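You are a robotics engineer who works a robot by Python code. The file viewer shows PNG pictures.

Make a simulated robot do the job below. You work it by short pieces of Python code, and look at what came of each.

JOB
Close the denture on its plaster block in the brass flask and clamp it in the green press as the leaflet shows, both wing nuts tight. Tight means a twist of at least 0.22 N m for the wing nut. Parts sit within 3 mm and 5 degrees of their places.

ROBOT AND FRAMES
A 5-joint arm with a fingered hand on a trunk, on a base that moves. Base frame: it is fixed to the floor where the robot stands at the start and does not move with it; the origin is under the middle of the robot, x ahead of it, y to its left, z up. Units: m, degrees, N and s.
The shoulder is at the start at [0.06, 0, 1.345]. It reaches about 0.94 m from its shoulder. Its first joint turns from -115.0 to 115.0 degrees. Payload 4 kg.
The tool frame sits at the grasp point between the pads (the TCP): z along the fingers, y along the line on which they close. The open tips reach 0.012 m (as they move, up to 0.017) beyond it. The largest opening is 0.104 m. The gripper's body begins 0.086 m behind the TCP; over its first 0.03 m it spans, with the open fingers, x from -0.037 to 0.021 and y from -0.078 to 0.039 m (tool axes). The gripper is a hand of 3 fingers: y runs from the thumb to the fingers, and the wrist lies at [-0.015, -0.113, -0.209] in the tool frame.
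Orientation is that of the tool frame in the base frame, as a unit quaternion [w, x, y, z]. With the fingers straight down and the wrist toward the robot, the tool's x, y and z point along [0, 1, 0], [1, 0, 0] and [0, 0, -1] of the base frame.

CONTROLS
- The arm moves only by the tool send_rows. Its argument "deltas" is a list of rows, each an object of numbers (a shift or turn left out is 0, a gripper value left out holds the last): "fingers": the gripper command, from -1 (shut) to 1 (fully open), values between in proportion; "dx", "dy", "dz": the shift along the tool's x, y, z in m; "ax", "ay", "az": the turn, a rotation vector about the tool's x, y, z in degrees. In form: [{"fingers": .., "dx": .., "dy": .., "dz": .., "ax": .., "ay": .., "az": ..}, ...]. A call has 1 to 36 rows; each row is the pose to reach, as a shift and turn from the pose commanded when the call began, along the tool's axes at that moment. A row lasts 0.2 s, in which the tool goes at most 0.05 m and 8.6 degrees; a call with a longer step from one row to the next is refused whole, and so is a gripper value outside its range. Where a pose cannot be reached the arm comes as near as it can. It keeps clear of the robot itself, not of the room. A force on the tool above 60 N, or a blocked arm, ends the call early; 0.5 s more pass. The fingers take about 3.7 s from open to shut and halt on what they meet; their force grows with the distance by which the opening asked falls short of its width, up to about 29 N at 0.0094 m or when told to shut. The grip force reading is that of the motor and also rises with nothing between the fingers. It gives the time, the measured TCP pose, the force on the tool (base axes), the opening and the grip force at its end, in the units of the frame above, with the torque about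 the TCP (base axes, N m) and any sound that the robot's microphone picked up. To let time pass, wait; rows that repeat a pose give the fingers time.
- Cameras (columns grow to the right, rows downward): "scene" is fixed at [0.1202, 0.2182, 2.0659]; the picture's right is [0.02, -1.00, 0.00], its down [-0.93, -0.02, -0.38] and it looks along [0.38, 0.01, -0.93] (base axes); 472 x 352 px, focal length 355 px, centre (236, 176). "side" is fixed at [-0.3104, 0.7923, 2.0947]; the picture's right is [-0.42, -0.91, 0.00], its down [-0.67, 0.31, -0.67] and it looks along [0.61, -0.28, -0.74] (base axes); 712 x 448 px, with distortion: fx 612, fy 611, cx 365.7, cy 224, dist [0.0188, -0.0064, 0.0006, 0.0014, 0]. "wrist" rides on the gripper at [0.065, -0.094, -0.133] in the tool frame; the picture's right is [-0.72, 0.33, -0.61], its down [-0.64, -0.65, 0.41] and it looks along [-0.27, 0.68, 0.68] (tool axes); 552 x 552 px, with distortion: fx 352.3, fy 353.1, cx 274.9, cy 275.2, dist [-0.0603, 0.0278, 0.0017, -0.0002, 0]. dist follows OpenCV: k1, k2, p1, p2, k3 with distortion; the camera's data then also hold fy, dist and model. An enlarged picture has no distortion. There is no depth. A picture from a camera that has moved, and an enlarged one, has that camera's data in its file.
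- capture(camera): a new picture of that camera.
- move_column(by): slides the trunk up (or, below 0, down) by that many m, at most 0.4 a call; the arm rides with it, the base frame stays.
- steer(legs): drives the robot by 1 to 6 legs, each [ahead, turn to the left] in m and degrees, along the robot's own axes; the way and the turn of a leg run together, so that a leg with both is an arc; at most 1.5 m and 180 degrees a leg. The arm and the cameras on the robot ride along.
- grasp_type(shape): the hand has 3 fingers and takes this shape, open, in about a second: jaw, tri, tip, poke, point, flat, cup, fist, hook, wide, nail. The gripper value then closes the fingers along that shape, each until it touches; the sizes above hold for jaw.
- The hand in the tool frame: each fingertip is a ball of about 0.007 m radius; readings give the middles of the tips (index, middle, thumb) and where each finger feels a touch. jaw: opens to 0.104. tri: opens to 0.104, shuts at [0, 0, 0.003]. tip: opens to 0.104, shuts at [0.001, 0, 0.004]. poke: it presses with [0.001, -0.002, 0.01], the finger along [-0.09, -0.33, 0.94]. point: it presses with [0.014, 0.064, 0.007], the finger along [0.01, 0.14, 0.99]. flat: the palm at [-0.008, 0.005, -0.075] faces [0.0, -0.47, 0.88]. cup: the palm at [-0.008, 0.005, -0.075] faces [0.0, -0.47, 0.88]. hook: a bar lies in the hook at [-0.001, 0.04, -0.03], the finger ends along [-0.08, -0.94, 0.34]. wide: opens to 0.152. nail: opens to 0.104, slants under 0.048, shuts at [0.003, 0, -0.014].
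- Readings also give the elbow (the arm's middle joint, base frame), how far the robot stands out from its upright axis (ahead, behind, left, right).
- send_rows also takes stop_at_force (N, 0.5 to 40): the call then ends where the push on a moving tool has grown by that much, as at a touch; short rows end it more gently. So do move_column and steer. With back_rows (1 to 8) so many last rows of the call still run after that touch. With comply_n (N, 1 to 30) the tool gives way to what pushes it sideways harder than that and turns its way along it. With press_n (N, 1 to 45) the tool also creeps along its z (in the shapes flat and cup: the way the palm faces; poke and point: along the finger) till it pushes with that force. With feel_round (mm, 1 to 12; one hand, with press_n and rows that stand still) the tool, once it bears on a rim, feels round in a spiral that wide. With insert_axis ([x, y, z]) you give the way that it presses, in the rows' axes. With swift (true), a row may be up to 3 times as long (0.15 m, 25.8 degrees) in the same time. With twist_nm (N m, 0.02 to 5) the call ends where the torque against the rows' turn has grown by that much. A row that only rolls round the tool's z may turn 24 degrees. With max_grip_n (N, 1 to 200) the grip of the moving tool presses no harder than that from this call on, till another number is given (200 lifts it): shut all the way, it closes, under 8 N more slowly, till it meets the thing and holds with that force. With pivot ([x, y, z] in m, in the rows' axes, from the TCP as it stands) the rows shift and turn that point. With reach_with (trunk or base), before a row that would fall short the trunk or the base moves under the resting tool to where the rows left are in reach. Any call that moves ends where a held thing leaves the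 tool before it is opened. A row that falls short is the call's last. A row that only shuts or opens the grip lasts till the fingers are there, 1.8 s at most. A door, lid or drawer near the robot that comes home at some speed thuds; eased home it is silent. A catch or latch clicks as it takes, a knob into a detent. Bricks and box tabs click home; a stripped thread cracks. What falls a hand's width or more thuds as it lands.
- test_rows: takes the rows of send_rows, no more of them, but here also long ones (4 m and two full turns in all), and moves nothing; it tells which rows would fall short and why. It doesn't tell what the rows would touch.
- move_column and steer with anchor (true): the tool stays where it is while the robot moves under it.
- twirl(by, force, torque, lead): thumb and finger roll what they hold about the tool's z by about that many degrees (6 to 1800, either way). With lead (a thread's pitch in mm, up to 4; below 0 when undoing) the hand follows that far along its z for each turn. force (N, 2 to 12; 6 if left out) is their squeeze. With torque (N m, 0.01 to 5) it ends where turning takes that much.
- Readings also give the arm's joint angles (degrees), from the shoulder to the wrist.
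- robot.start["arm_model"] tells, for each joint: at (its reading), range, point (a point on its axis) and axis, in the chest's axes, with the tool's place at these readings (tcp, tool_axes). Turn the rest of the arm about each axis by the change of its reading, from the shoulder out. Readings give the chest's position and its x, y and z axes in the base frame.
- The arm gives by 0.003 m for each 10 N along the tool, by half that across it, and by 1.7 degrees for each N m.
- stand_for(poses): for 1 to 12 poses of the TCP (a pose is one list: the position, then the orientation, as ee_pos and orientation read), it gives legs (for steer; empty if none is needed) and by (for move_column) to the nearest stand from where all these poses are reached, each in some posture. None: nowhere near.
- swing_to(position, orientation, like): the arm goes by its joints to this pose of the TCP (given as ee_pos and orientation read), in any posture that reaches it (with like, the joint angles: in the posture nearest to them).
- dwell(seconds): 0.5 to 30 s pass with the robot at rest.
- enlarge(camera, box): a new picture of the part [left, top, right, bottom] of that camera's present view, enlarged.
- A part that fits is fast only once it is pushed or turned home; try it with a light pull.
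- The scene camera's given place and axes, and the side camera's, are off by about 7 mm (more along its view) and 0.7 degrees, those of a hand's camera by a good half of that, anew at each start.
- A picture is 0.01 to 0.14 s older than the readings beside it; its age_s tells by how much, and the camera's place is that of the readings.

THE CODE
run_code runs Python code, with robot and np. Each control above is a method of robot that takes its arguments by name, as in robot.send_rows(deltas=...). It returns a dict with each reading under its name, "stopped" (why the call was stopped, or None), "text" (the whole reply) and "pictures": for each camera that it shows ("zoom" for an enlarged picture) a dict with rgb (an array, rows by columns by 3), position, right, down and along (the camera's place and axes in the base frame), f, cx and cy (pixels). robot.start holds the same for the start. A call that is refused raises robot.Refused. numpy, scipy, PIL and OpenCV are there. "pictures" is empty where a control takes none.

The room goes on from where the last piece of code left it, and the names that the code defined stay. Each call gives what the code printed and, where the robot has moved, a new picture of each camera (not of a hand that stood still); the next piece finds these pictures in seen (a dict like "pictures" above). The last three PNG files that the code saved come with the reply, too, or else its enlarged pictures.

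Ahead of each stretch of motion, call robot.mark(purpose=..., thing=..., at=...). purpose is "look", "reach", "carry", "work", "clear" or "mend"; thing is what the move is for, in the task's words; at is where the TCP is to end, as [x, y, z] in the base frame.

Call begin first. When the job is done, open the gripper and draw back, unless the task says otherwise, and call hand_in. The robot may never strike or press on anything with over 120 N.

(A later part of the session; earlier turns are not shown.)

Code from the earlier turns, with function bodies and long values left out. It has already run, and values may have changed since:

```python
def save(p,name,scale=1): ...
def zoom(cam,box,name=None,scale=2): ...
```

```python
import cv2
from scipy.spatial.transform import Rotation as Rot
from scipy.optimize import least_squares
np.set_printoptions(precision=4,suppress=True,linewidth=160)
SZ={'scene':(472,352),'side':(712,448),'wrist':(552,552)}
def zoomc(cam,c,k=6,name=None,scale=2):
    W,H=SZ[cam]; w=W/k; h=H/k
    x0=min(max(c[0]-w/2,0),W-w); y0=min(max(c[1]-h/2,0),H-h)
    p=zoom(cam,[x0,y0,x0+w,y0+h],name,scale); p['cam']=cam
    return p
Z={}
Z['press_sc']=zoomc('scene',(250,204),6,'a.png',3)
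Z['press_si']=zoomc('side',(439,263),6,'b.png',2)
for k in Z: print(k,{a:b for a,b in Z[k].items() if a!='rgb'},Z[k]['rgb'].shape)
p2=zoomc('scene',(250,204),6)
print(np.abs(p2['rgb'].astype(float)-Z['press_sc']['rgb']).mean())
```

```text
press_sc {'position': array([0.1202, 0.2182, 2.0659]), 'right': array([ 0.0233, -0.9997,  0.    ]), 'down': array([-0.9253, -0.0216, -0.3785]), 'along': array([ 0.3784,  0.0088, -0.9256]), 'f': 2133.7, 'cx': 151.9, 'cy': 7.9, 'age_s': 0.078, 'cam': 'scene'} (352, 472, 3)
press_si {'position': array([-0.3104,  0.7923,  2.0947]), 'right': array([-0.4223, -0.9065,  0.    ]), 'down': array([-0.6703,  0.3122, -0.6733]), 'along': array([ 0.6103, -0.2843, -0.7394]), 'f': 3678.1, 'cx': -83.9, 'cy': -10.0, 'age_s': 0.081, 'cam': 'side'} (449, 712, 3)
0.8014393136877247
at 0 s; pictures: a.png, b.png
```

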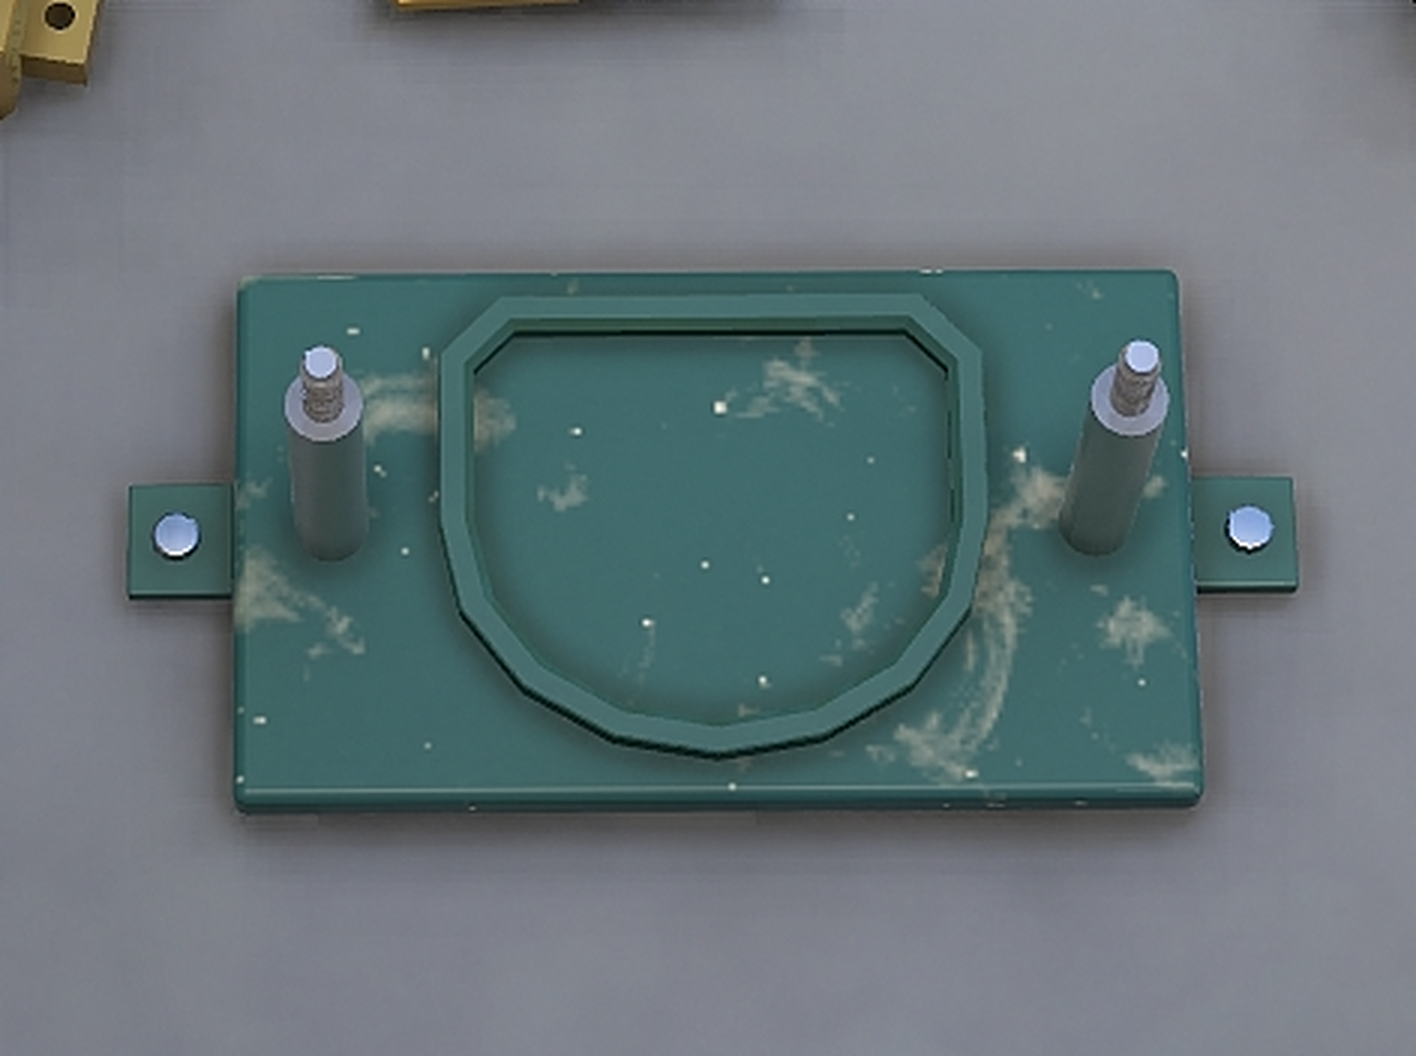

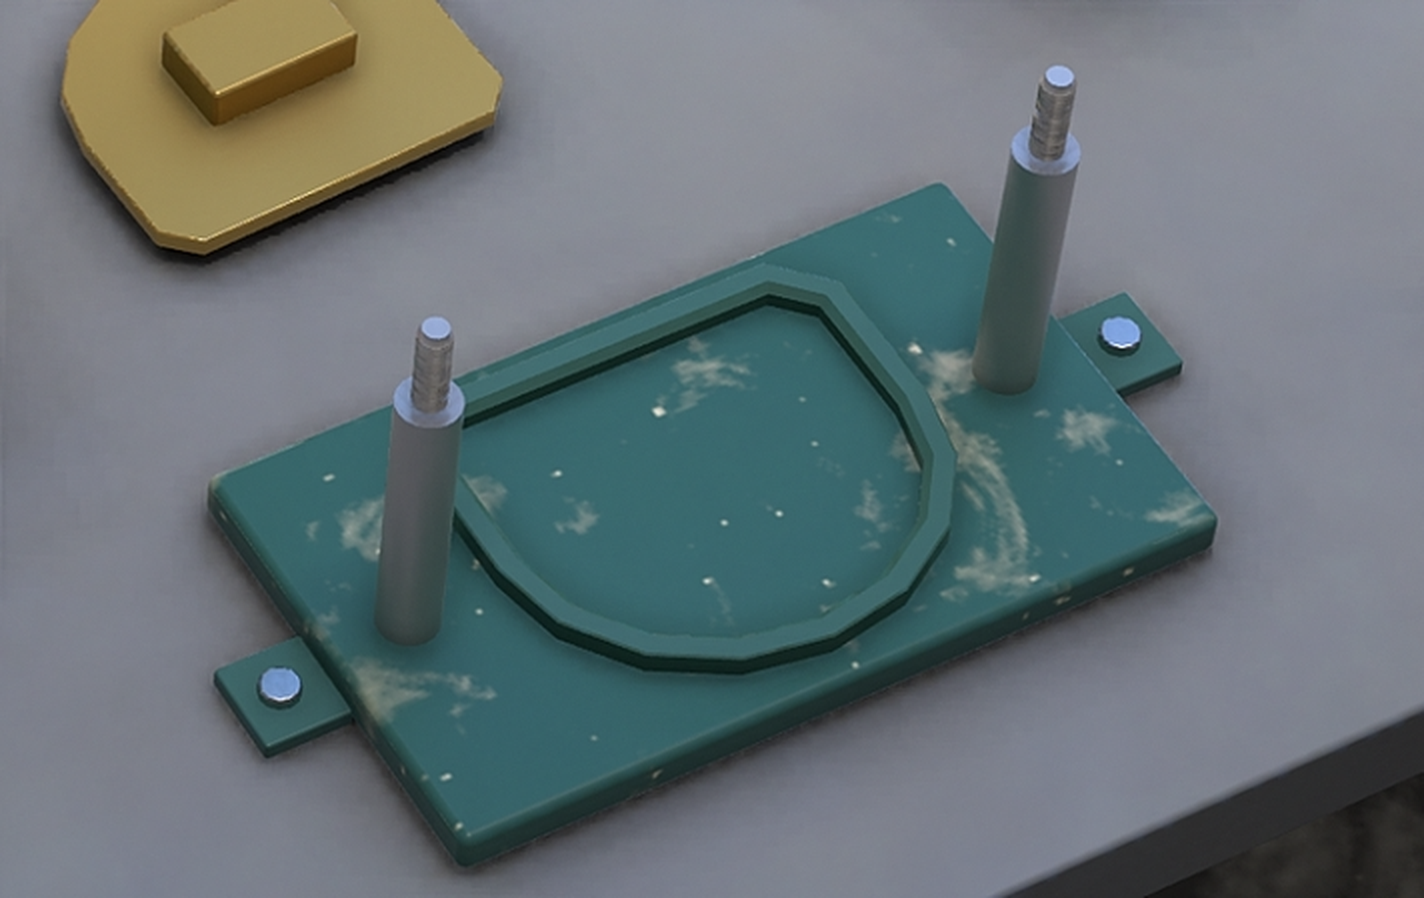

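```python
Z['low_sc']=zoomc('scene',(297,163),6,'a.png',3)
Z['low_si']=zoomc('side',(463,207),6,'b.png',2)
```

```text
at 0 s; pictures: a.png, b.png
```

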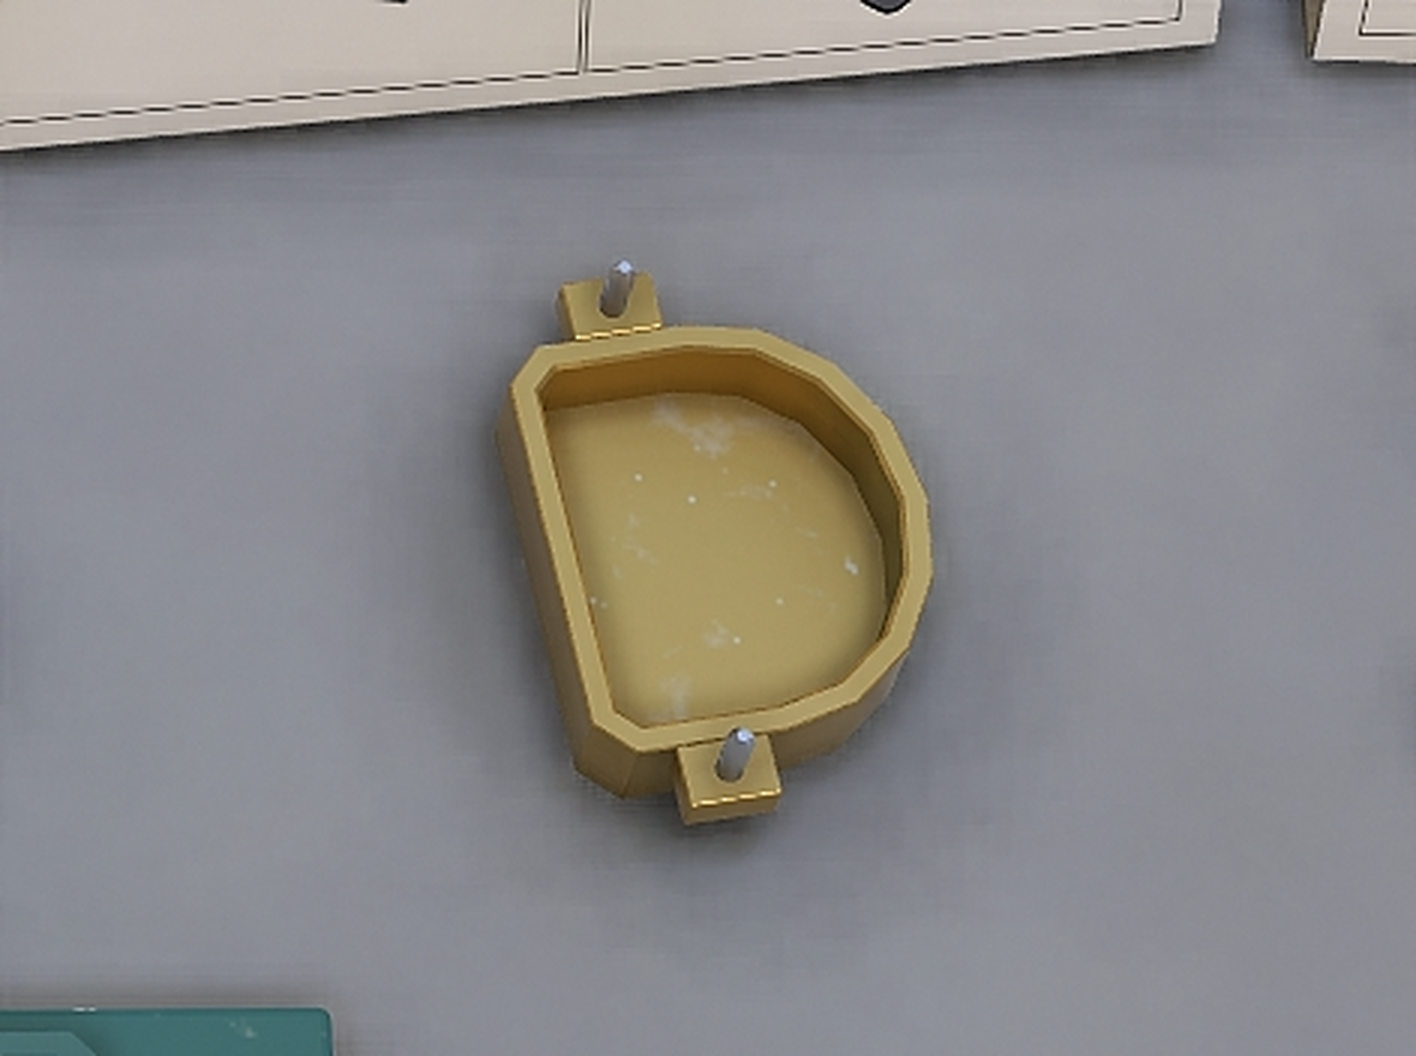

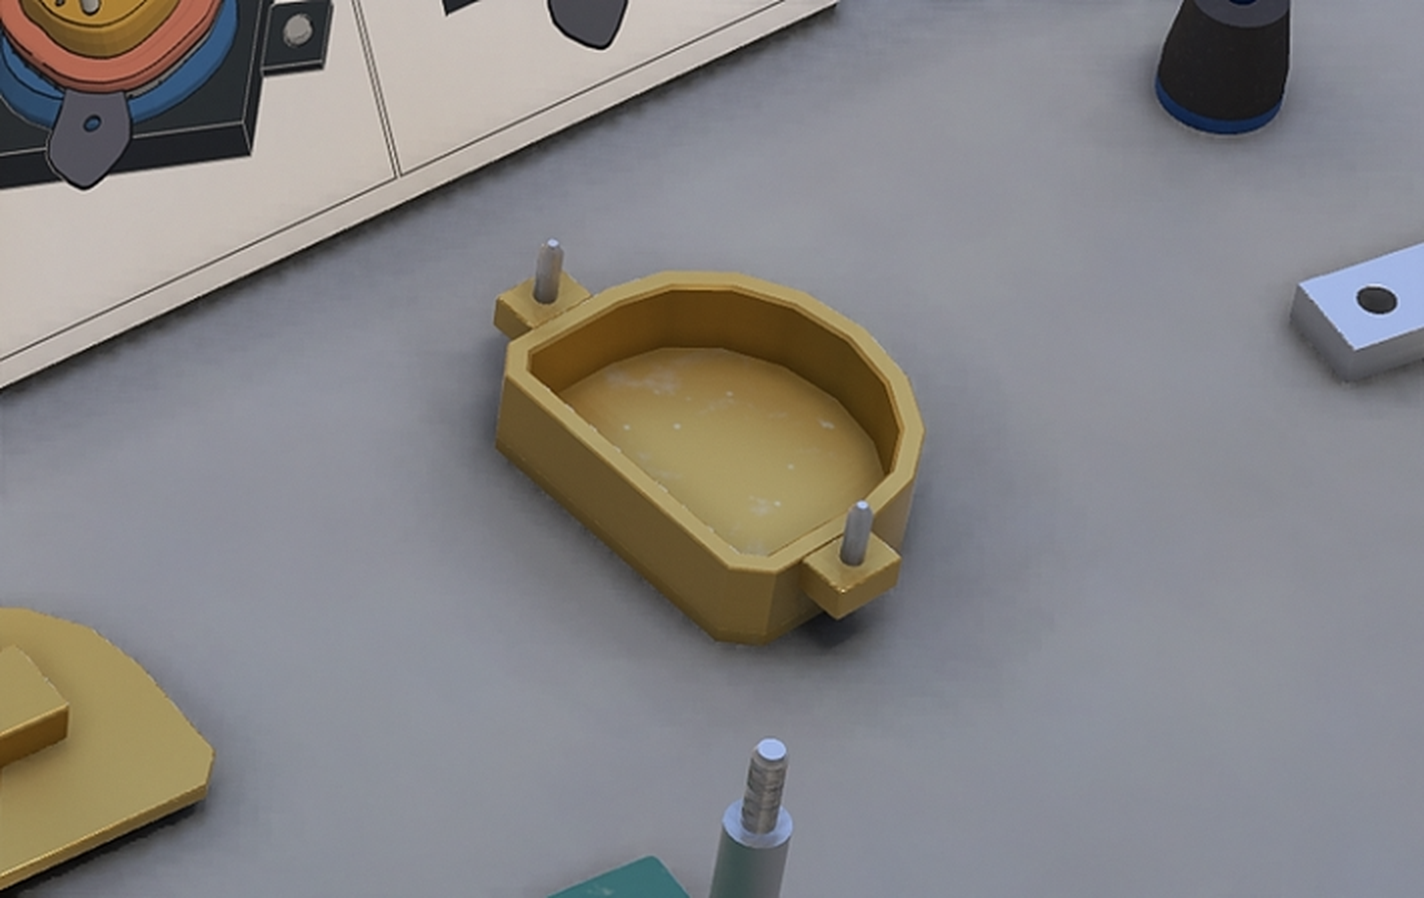

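```python
Z['ring_sc']=zoomc('scene',(220,168),6,'a.png',3)
Z['ring_si']=zoomc('side',(377,245),6,'b.png',2)
```

```text
at 0 s; pictures: a.png, b.png
```

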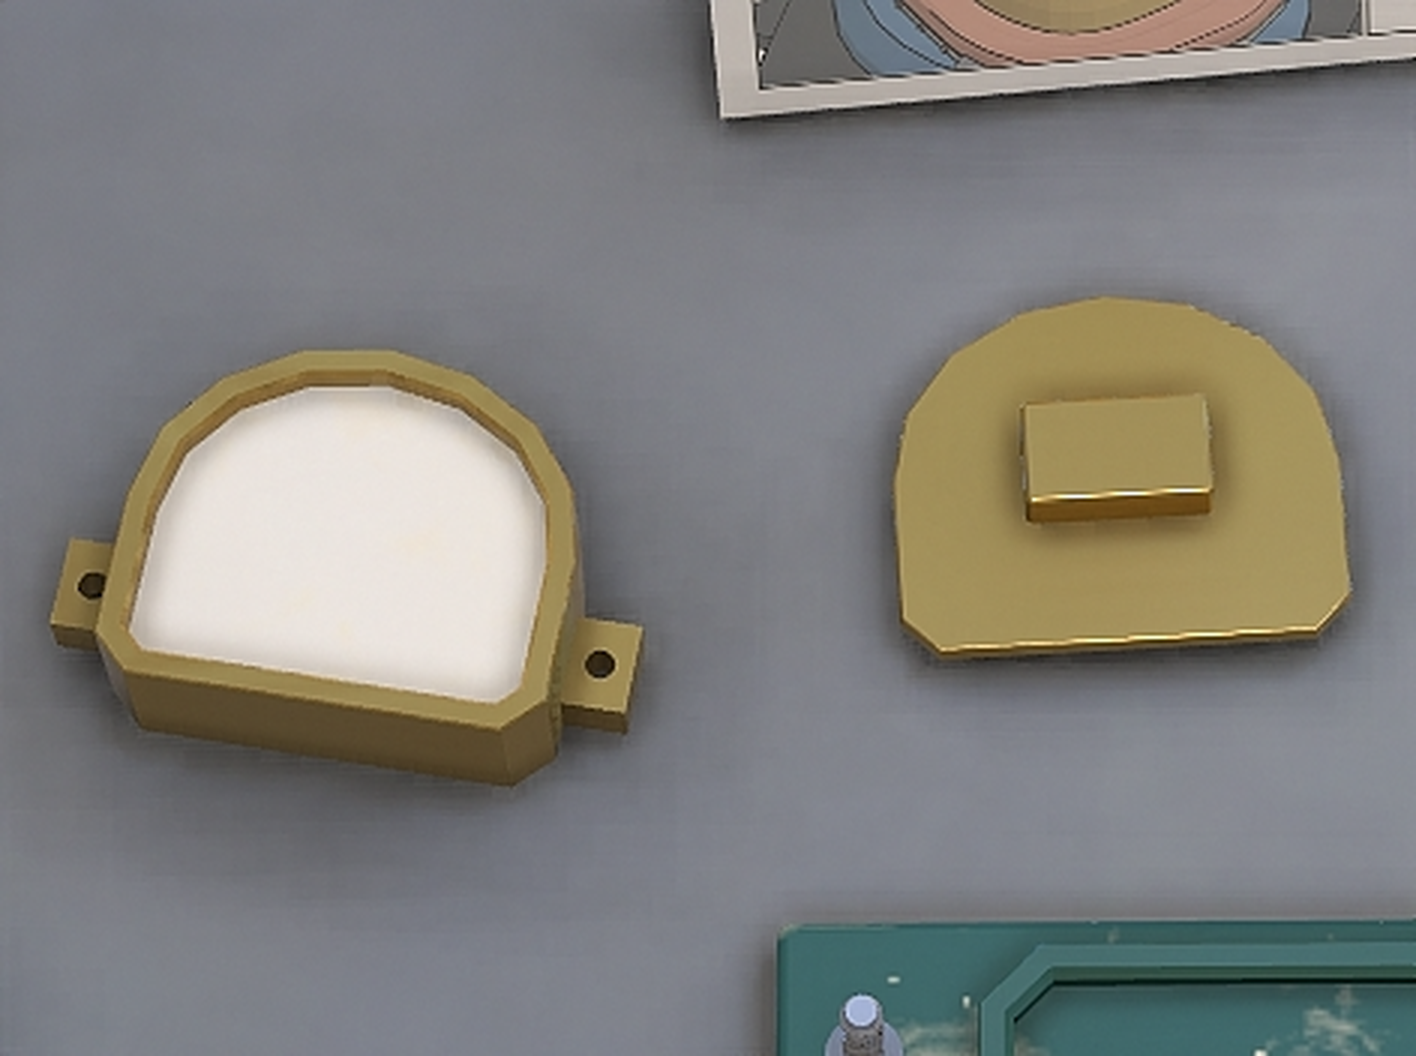

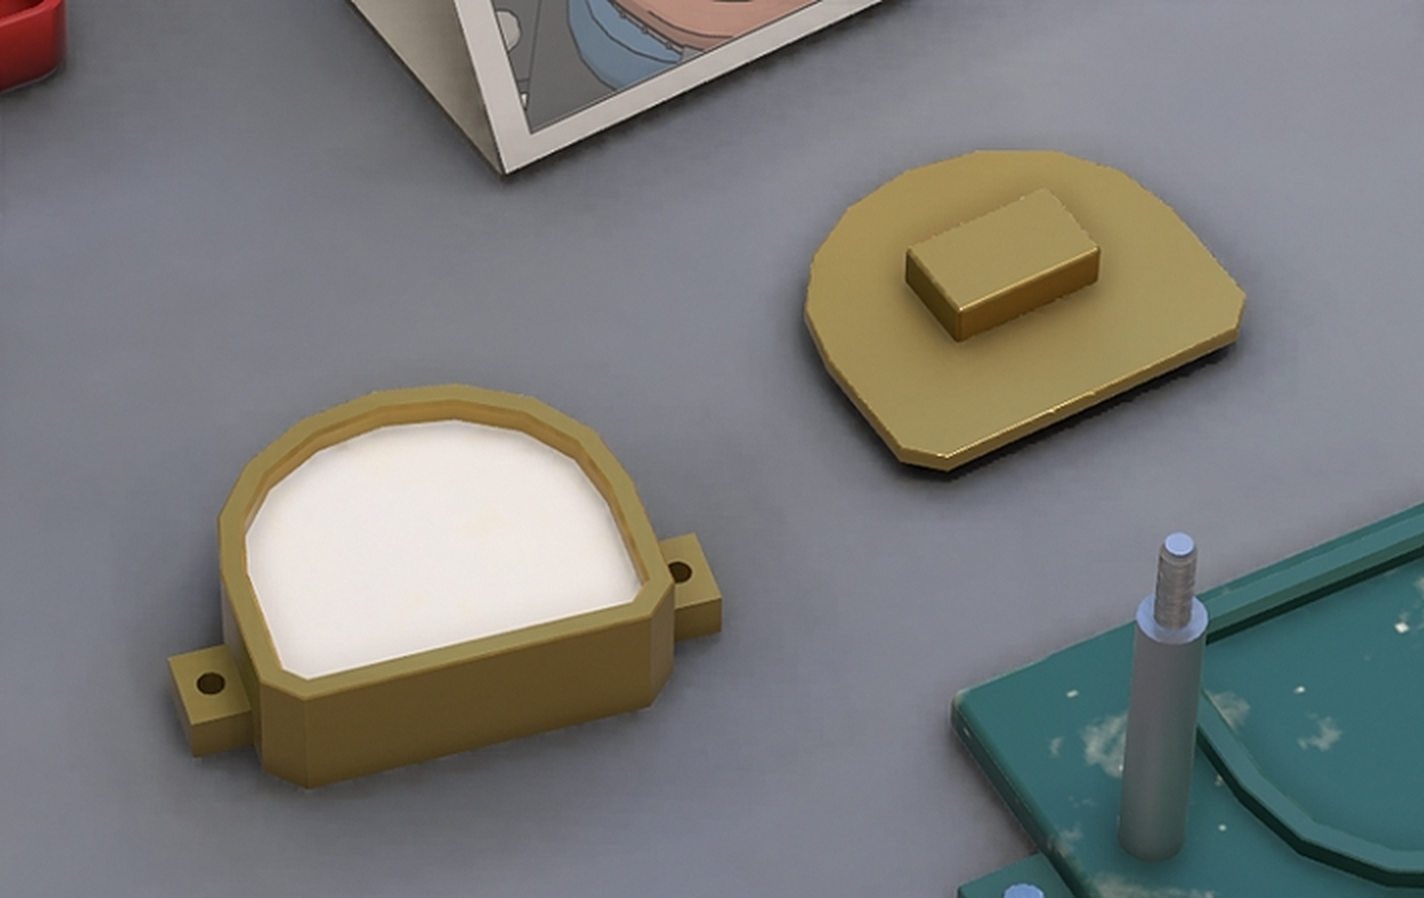

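```python
Z['bar_sc']=zoomc('scene',(366,176),5,'a.png',3)
Z['bar_si']=zoomc('side',(545,188),5.5,'b.png',2)
Z['bar_w']=zoomc('wrist',(110,310),2.5,'c.png',2)
```

```text
at 0 s; pictures: a.png, b.png, c.png
```

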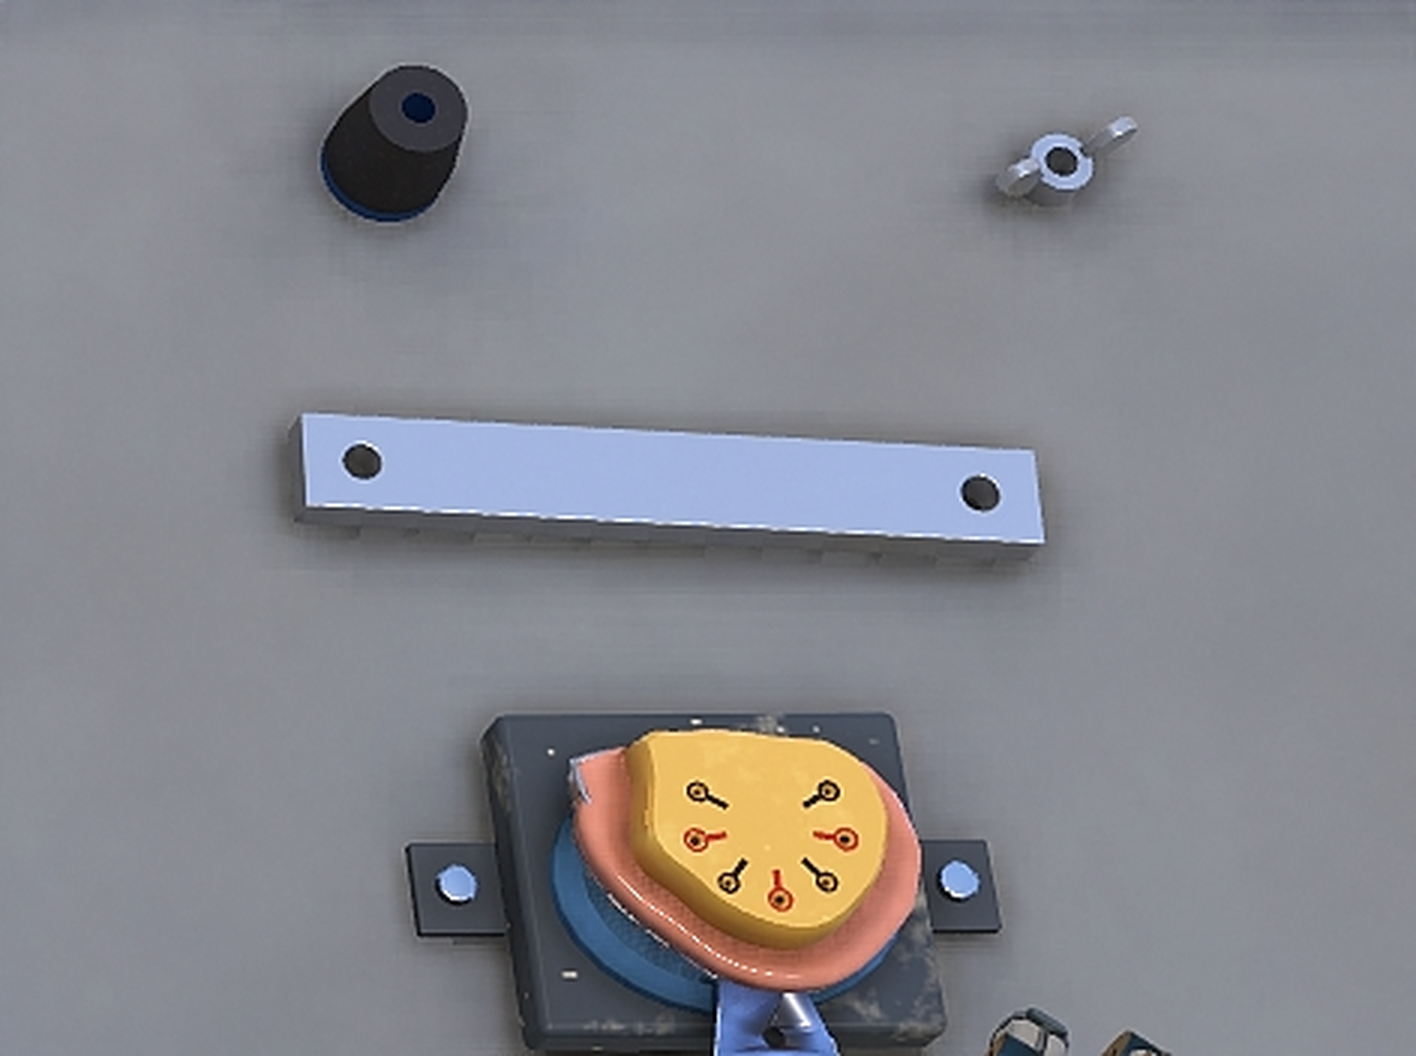

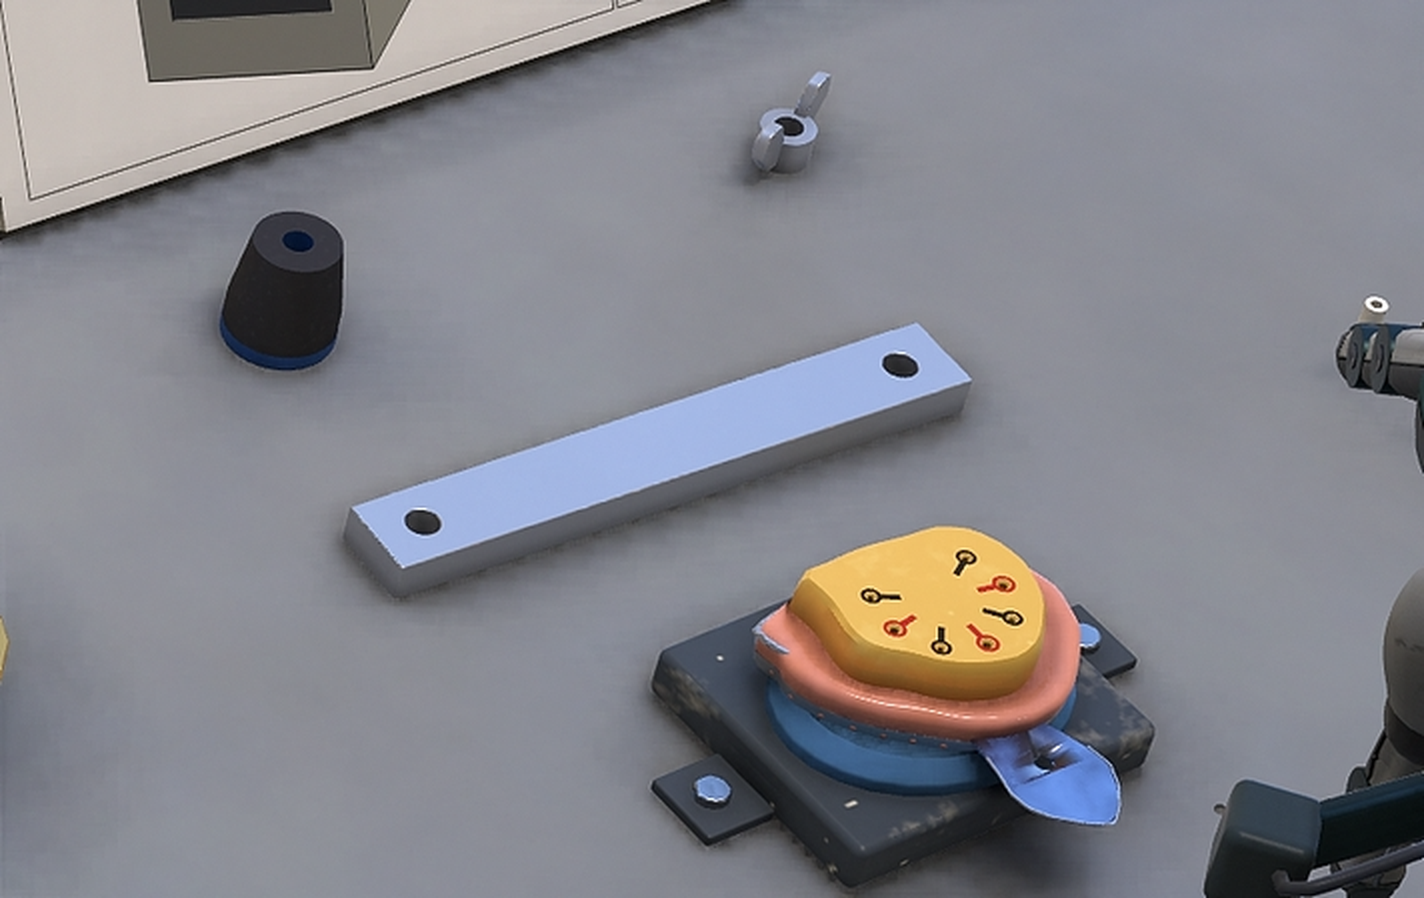

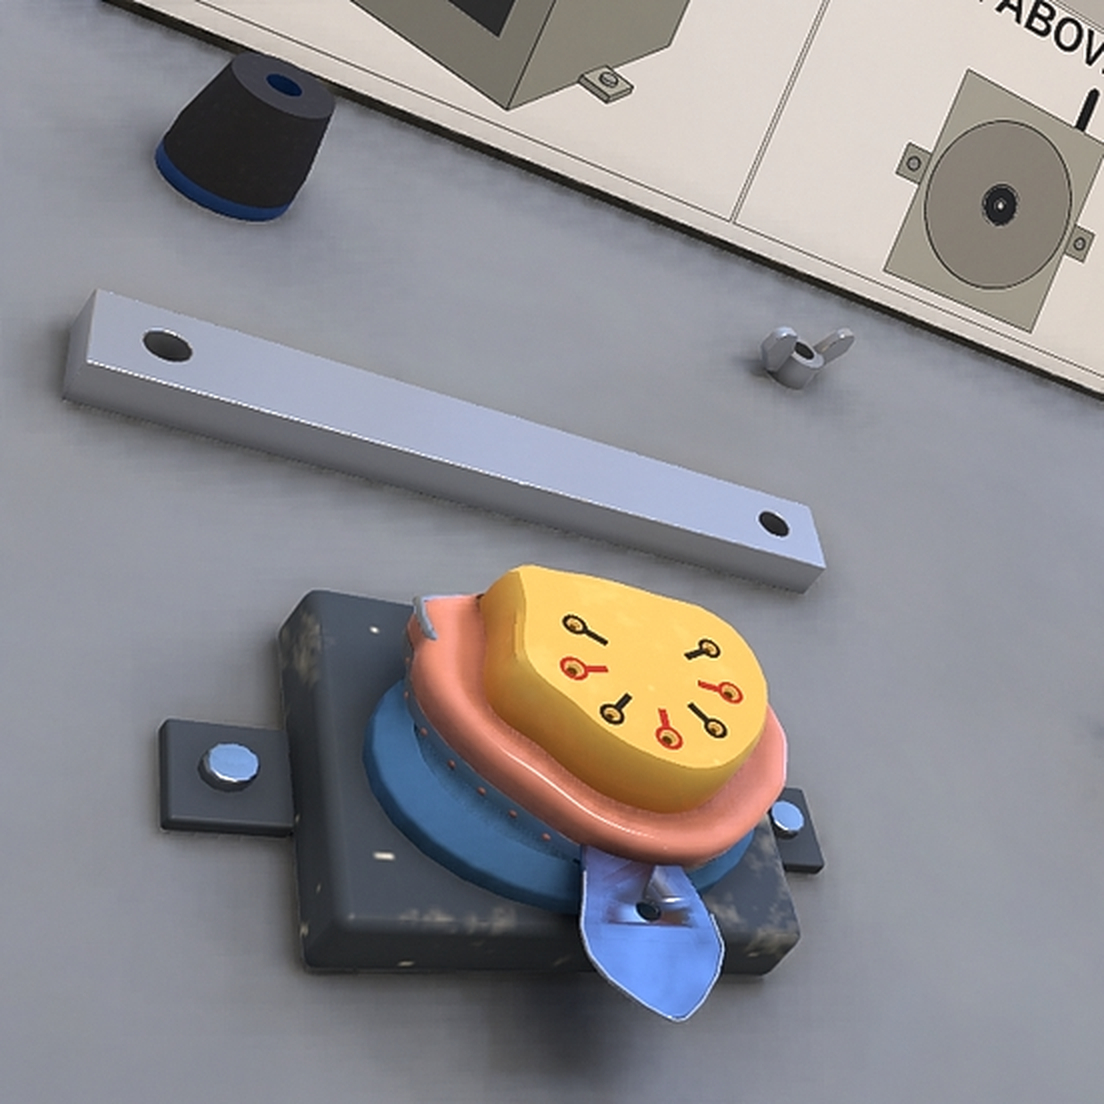

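```python
Z['den_sc']=zoomc('scene',(72,192),6,'a.png',3)
Z['den_si']=zoomc('side',(192,358),6,'b.png',2)
Z['hand_si']=zoomc('side',(625,210),4,'c.png',2)
```

```text
at 0 s; pictures: a.png, b.png, c.png
```

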